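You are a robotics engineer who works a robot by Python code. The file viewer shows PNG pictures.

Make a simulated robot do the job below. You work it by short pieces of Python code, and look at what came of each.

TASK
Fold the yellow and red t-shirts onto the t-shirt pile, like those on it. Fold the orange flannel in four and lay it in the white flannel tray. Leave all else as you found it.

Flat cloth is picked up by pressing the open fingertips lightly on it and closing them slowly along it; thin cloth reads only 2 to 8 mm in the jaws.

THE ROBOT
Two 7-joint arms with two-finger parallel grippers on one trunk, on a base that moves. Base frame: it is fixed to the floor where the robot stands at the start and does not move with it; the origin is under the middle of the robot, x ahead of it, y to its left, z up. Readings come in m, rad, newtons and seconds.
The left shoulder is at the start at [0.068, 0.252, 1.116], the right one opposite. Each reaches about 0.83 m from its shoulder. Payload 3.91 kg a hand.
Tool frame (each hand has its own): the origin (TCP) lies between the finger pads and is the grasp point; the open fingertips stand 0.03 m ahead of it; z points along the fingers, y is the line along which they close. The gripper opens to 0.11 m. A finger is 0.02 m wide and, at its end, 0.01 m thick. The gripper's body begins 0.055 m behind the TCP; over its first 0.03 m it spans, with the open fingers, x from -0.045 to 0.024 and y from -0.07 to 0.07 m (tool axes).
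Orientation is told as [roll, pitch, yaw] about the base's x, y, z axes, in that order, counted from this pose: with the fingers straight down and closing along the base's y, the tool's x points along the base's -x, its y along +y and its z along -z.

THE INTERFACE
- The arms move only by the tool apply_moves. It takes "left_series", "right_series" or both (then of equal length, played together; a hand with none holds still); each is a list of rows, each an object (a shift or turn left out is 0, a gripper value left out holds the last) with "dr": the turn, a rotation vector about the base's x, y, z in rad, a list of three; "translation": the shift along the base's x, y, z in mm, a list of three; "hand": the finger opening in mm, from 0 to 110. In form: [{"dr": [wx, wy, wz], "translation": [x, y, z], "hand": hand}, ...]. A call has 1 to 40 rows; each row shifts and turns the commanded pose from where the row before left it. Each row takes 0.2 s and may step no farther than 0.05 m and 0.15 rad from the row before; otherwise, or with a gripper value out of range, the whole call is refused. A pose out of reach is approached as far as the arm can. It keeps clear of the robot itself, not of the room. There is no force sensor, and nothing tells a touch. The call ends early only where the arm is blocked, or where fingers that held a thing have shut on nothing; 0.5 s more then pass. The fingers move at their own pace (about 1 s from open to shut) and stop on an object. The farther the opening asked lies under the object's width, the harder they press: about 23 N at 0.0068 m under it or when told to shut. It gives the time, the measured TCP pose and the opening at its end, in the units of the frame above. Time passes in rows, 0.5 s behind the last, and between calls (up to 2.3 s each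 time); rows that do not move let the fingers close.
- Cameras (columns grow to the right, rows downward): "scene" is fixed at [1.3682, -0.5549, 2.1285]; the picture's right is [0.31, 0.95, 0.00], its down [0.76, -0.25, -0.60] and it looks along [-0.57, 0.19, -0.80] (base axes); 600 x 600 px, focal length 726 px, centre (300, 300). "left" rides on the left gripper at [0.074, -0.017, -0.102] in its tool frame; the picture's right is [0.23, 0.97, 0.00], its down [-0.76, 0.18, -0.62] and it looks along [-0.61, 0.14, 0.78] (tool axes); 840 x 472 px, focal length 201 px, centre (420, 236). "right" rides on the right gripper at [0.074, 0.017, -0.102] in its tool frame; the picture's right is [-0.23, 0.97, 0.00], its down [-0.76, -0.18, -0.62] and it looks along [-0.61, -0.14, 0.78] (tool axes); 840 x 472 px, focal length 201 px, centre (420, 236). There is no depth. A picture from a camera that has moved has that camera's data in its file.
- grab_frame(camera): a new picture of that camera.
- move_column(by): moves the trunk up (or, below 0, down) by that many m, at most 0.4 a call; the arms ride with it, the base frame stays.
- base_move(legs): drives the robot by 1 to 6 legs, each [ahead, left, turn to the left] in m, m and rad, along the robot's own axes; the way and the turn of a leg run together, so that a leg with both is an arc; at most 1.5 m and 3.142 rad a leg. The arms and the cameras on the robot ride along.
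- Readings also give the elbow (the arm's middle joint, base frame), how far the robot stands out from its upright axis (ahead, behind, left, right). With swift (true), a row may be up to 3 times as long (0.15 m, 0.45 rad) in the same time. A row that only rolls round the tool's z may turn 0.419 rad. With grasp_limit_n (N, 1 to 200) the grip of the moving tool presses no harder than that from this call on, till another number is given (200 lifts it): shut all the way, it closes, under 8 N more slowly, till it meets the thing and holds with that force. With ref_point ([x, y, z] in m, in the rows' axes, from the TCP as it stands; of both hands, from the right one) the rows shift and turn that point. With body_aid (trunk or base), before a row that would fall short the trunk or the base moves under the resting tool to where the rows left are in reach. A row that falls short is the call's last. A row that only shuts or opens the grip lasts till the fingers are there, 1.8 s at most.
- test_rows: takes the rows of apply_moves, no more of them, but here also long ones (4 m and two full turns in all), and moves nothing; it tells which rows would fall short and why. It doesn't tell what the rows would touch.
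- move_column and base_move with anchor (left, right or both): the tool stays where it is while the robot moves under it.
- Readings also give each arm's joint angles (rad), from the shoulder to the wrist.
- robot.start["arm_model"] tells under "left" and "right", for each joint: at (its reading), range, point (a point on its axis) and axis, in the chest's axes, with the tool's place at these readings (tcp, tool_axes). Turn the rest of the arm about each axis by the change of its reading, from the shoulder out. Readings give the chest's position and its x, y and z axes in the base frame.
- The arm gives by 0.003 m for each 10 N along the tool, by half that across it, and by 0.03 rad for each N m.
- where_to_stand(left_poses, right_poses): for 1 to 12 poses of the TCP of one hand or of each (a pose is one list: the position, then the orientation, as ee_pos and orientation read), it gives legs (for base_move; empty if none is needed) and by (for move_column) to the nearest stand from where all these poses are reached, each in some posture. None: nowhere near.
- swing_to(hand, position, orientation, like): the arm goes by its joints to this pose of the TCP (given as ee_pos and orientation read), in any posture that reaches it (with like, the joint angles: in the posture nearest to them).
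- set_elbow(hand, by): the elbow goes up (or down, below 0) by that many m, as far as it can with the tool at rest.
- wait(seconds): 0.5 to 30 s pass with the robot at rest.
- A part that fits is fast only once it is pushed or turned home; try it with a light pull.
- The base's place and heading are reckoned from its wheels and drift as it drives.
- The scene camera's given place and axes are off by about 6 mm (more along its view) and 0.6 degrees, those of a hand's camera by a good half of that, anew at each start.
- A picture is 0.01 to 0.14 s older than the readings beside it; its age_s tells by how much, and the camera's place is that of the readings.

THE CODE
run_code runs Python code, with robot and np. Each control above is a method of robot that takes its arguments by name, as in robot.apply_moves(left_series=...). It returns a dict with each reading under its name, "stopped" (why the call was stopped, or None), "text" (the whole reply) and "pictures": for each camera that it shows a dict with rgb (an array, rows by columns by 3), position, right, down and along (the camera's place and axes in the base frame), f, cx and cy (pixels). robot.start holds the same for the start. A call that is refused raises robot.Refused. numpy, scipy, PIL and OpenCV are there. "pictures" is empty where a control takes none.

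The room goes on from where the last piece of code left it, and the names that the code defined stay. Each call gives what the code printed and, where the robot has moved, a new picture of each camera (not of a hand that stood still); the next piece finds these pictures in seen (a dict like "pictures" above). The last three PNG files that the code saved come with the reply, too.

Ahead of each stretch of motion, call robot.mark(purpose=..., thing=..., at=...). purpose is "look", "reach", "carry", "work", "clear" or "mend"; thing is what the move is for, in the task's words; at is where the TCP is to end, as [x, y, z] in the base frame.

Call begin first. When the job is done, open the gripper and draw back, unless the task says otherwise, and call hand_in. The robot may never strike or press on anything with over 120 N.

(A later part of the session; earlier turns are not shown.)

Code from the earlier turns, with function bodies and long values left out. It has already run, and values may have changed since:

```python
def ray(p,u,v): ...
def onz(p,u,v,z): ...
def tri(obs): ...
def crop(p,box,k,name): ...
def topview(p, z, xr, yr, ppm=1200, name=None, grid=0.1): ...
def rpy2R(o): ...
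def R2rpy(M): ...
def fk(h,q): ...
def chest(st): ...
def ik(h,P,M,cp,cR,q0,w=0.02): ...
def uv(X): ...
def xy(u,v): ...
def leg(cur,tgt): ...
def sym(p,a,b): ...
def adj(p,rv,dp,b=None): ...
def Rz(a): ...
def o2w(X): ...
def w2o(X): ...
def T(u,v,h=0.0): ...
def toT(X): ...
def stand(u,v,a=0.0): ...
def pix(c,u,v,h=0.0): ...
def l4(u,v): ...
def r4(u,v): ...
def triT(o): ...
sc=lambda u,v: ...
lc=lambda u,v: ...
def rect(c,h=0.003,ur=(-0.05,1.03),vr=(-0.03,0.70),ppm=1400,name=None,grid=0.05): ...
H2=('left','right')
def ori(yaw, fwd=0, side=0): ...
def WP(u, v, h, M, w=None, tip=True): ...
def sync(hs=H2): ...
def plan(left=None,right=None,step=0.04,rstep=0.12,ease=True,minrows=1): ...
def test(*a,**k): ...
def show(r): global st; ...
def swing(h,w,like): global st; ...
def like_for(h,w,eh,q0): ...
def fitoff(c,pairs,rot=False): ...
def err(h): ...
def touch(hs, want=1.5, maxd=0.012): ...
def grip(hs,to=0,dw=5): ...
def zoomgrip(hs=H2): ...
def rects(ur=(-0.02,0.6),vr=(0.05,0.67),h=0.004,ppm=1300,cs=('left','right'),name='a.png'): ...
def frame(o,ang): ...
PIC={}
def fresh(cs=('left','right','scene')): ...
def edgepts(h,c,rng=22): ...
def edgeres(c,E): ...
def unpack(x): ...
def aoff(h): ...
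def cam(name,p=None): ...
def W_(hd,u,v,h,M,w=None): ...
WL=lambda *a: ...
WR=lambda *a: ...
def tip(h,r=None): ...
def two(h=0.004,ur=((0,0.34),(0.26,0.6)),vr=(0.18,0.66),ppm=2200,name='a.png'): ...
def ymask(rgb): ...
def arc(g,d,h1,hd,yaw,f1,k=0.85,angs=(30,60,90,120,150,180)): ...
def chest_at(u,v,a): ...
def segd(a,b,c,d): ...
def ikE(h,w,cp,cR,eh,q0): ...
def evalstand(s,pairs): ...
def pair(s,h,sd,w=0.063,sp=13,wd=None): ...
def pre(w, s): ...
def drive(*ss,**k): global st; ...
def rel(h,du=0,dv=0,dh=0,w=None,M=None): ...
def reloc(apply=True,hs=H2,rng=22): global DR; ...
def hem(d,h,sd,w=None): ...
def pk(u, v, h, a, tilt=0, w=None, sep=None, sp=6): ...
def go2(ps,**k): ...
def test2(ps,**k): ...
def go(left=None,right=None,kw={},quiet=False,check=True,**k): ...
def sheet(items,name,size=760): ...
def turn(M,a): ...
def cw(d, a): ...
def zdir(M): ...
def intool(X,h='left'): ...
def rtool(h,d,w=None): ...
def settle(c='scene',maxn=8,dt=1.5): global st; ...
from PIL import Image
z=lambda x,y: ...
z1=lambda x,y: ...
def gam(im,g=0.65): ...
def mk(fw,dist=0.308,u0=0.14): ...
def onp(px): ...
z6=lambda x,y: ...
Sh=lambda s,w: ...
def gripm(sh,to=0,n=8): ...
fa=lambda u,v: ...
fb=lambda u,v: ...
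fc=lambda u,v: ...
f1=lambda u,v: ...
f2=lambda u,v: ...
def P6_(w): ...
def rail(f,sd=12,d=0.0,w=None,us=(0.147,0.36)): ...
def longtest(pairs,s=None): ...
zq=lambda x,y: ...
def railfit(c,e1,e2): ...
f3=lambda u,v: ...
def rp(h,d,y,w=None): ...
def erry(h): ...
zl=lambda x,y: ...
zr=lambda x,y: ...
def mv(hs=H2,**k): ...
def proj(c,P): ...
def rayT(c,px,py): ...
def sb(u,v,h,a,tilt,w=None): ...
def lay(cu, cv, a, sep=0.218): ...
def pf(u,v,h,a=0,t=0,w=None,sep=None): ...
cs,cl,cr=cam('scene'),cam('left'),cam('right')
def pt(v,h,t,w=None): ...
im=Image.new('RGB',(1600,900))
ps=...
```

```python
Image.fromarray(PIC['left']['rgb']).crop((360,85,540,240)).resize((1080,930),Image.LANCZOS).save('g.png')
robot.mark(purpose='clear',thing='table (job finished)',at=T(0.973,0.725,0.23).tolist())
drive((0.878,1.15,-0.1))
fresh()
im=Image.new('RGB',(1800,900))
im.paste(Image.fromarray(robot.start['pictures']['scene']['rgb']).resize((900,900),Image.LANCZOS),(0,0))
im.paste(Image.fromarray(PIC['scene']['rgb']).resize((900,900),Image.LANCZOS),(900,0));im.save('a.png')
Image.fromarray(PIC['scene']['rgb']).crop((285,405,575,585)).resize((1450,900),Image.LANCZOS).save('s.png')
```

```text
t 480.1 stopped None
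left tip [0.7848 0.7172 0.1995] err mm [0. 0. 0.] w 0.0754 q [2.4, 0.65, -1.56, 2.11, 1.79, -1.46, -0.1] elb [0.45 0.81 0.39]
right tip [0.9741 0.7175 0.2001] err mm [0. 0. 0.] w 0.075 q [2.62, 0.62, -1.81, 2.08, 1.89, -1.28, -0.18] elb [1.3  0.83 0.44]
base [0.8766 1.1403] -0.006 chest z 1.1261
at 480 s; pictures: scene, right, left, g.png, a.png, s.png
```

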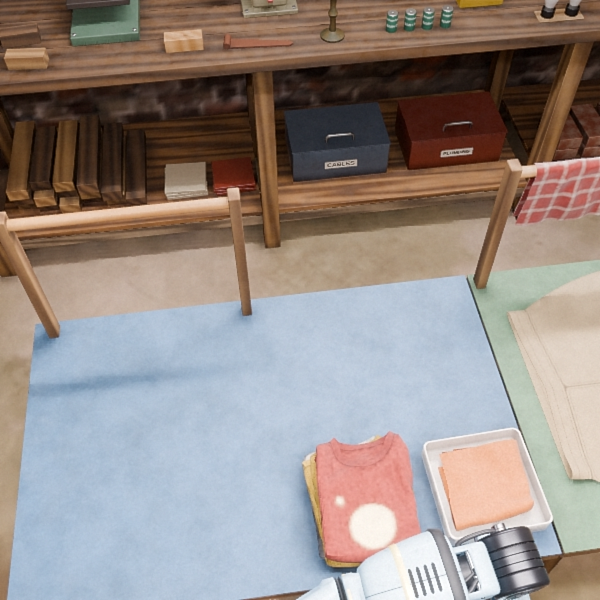

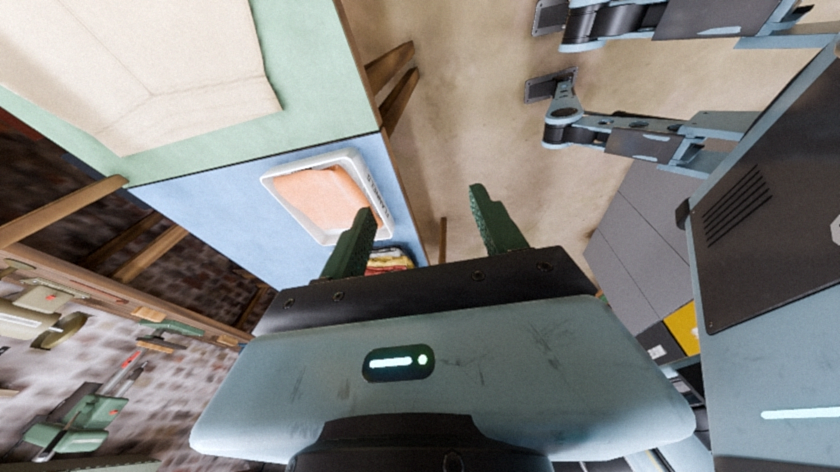

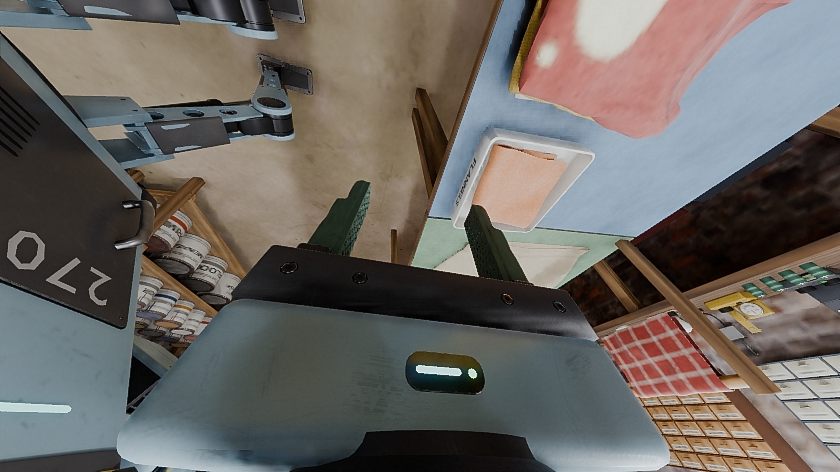

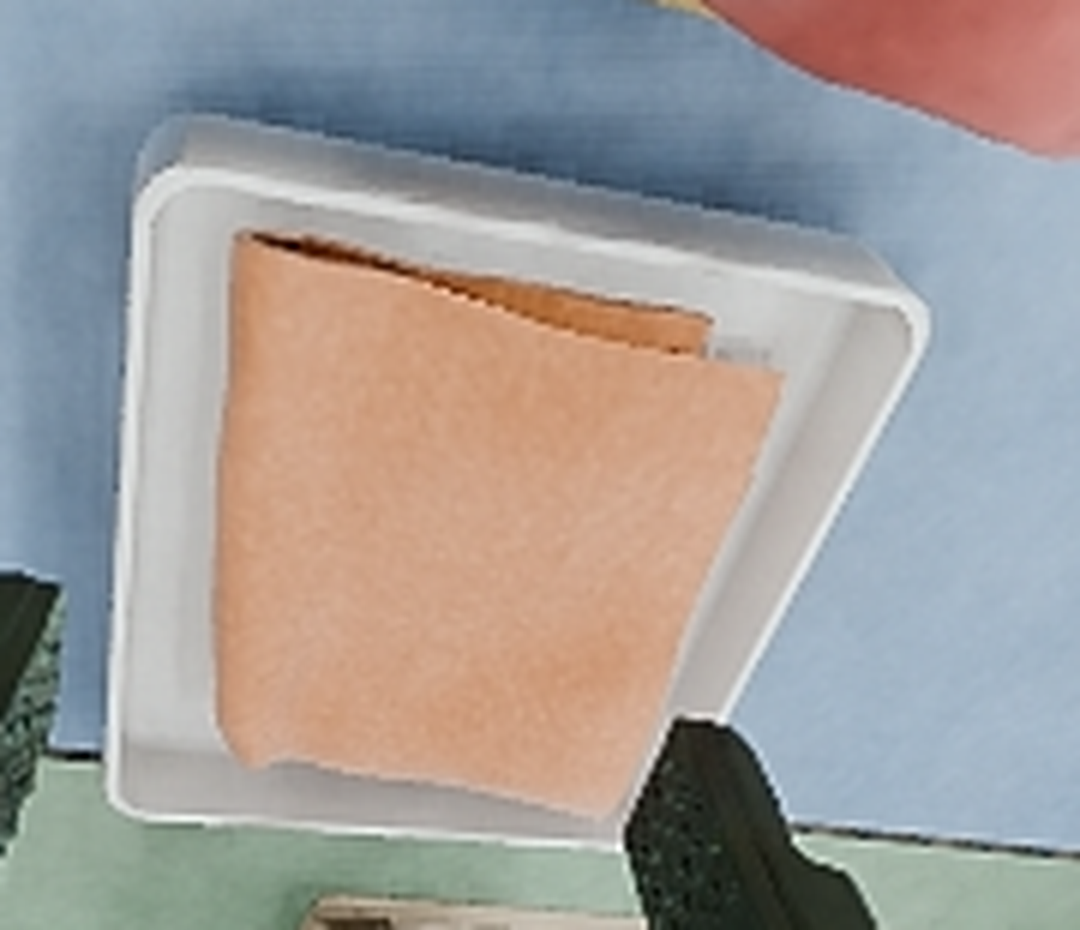

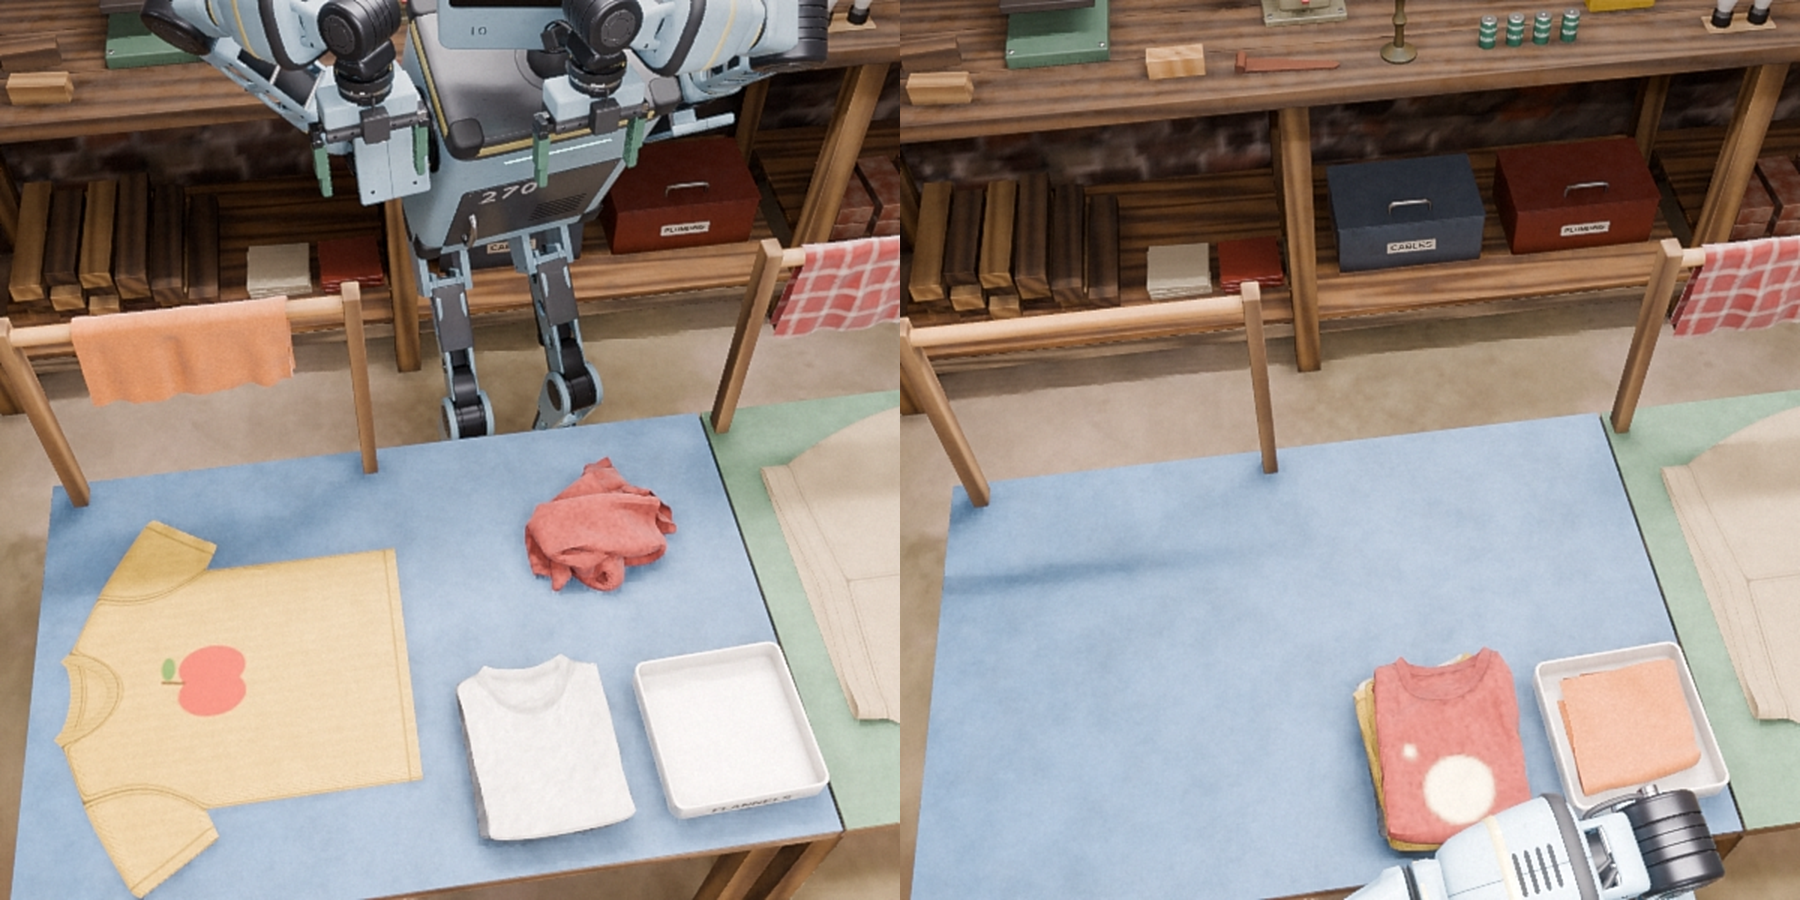

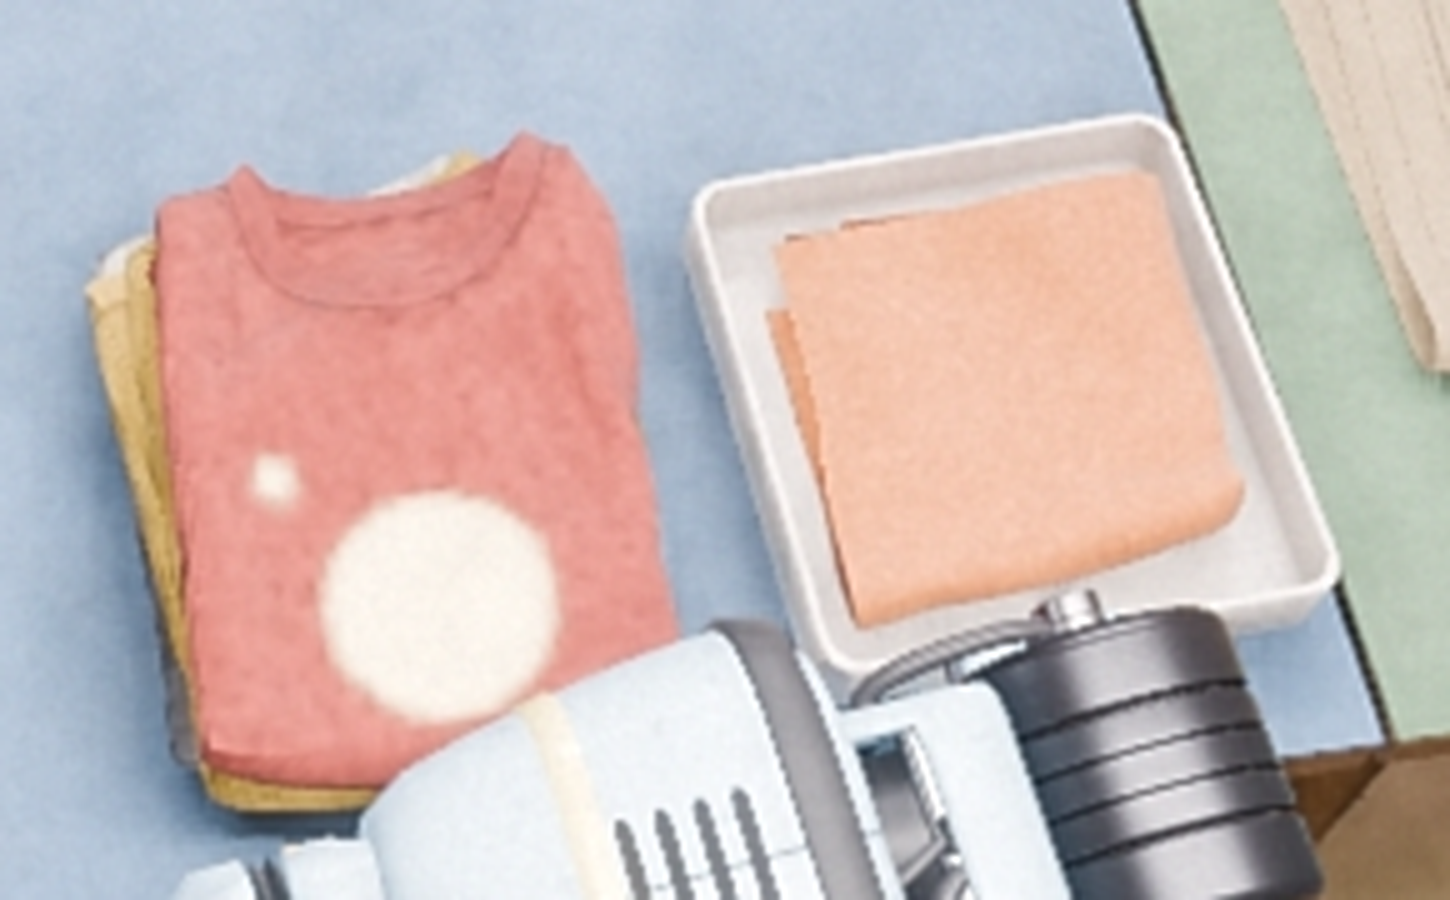

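Request:
hand_in()

```text
Handed in.
```

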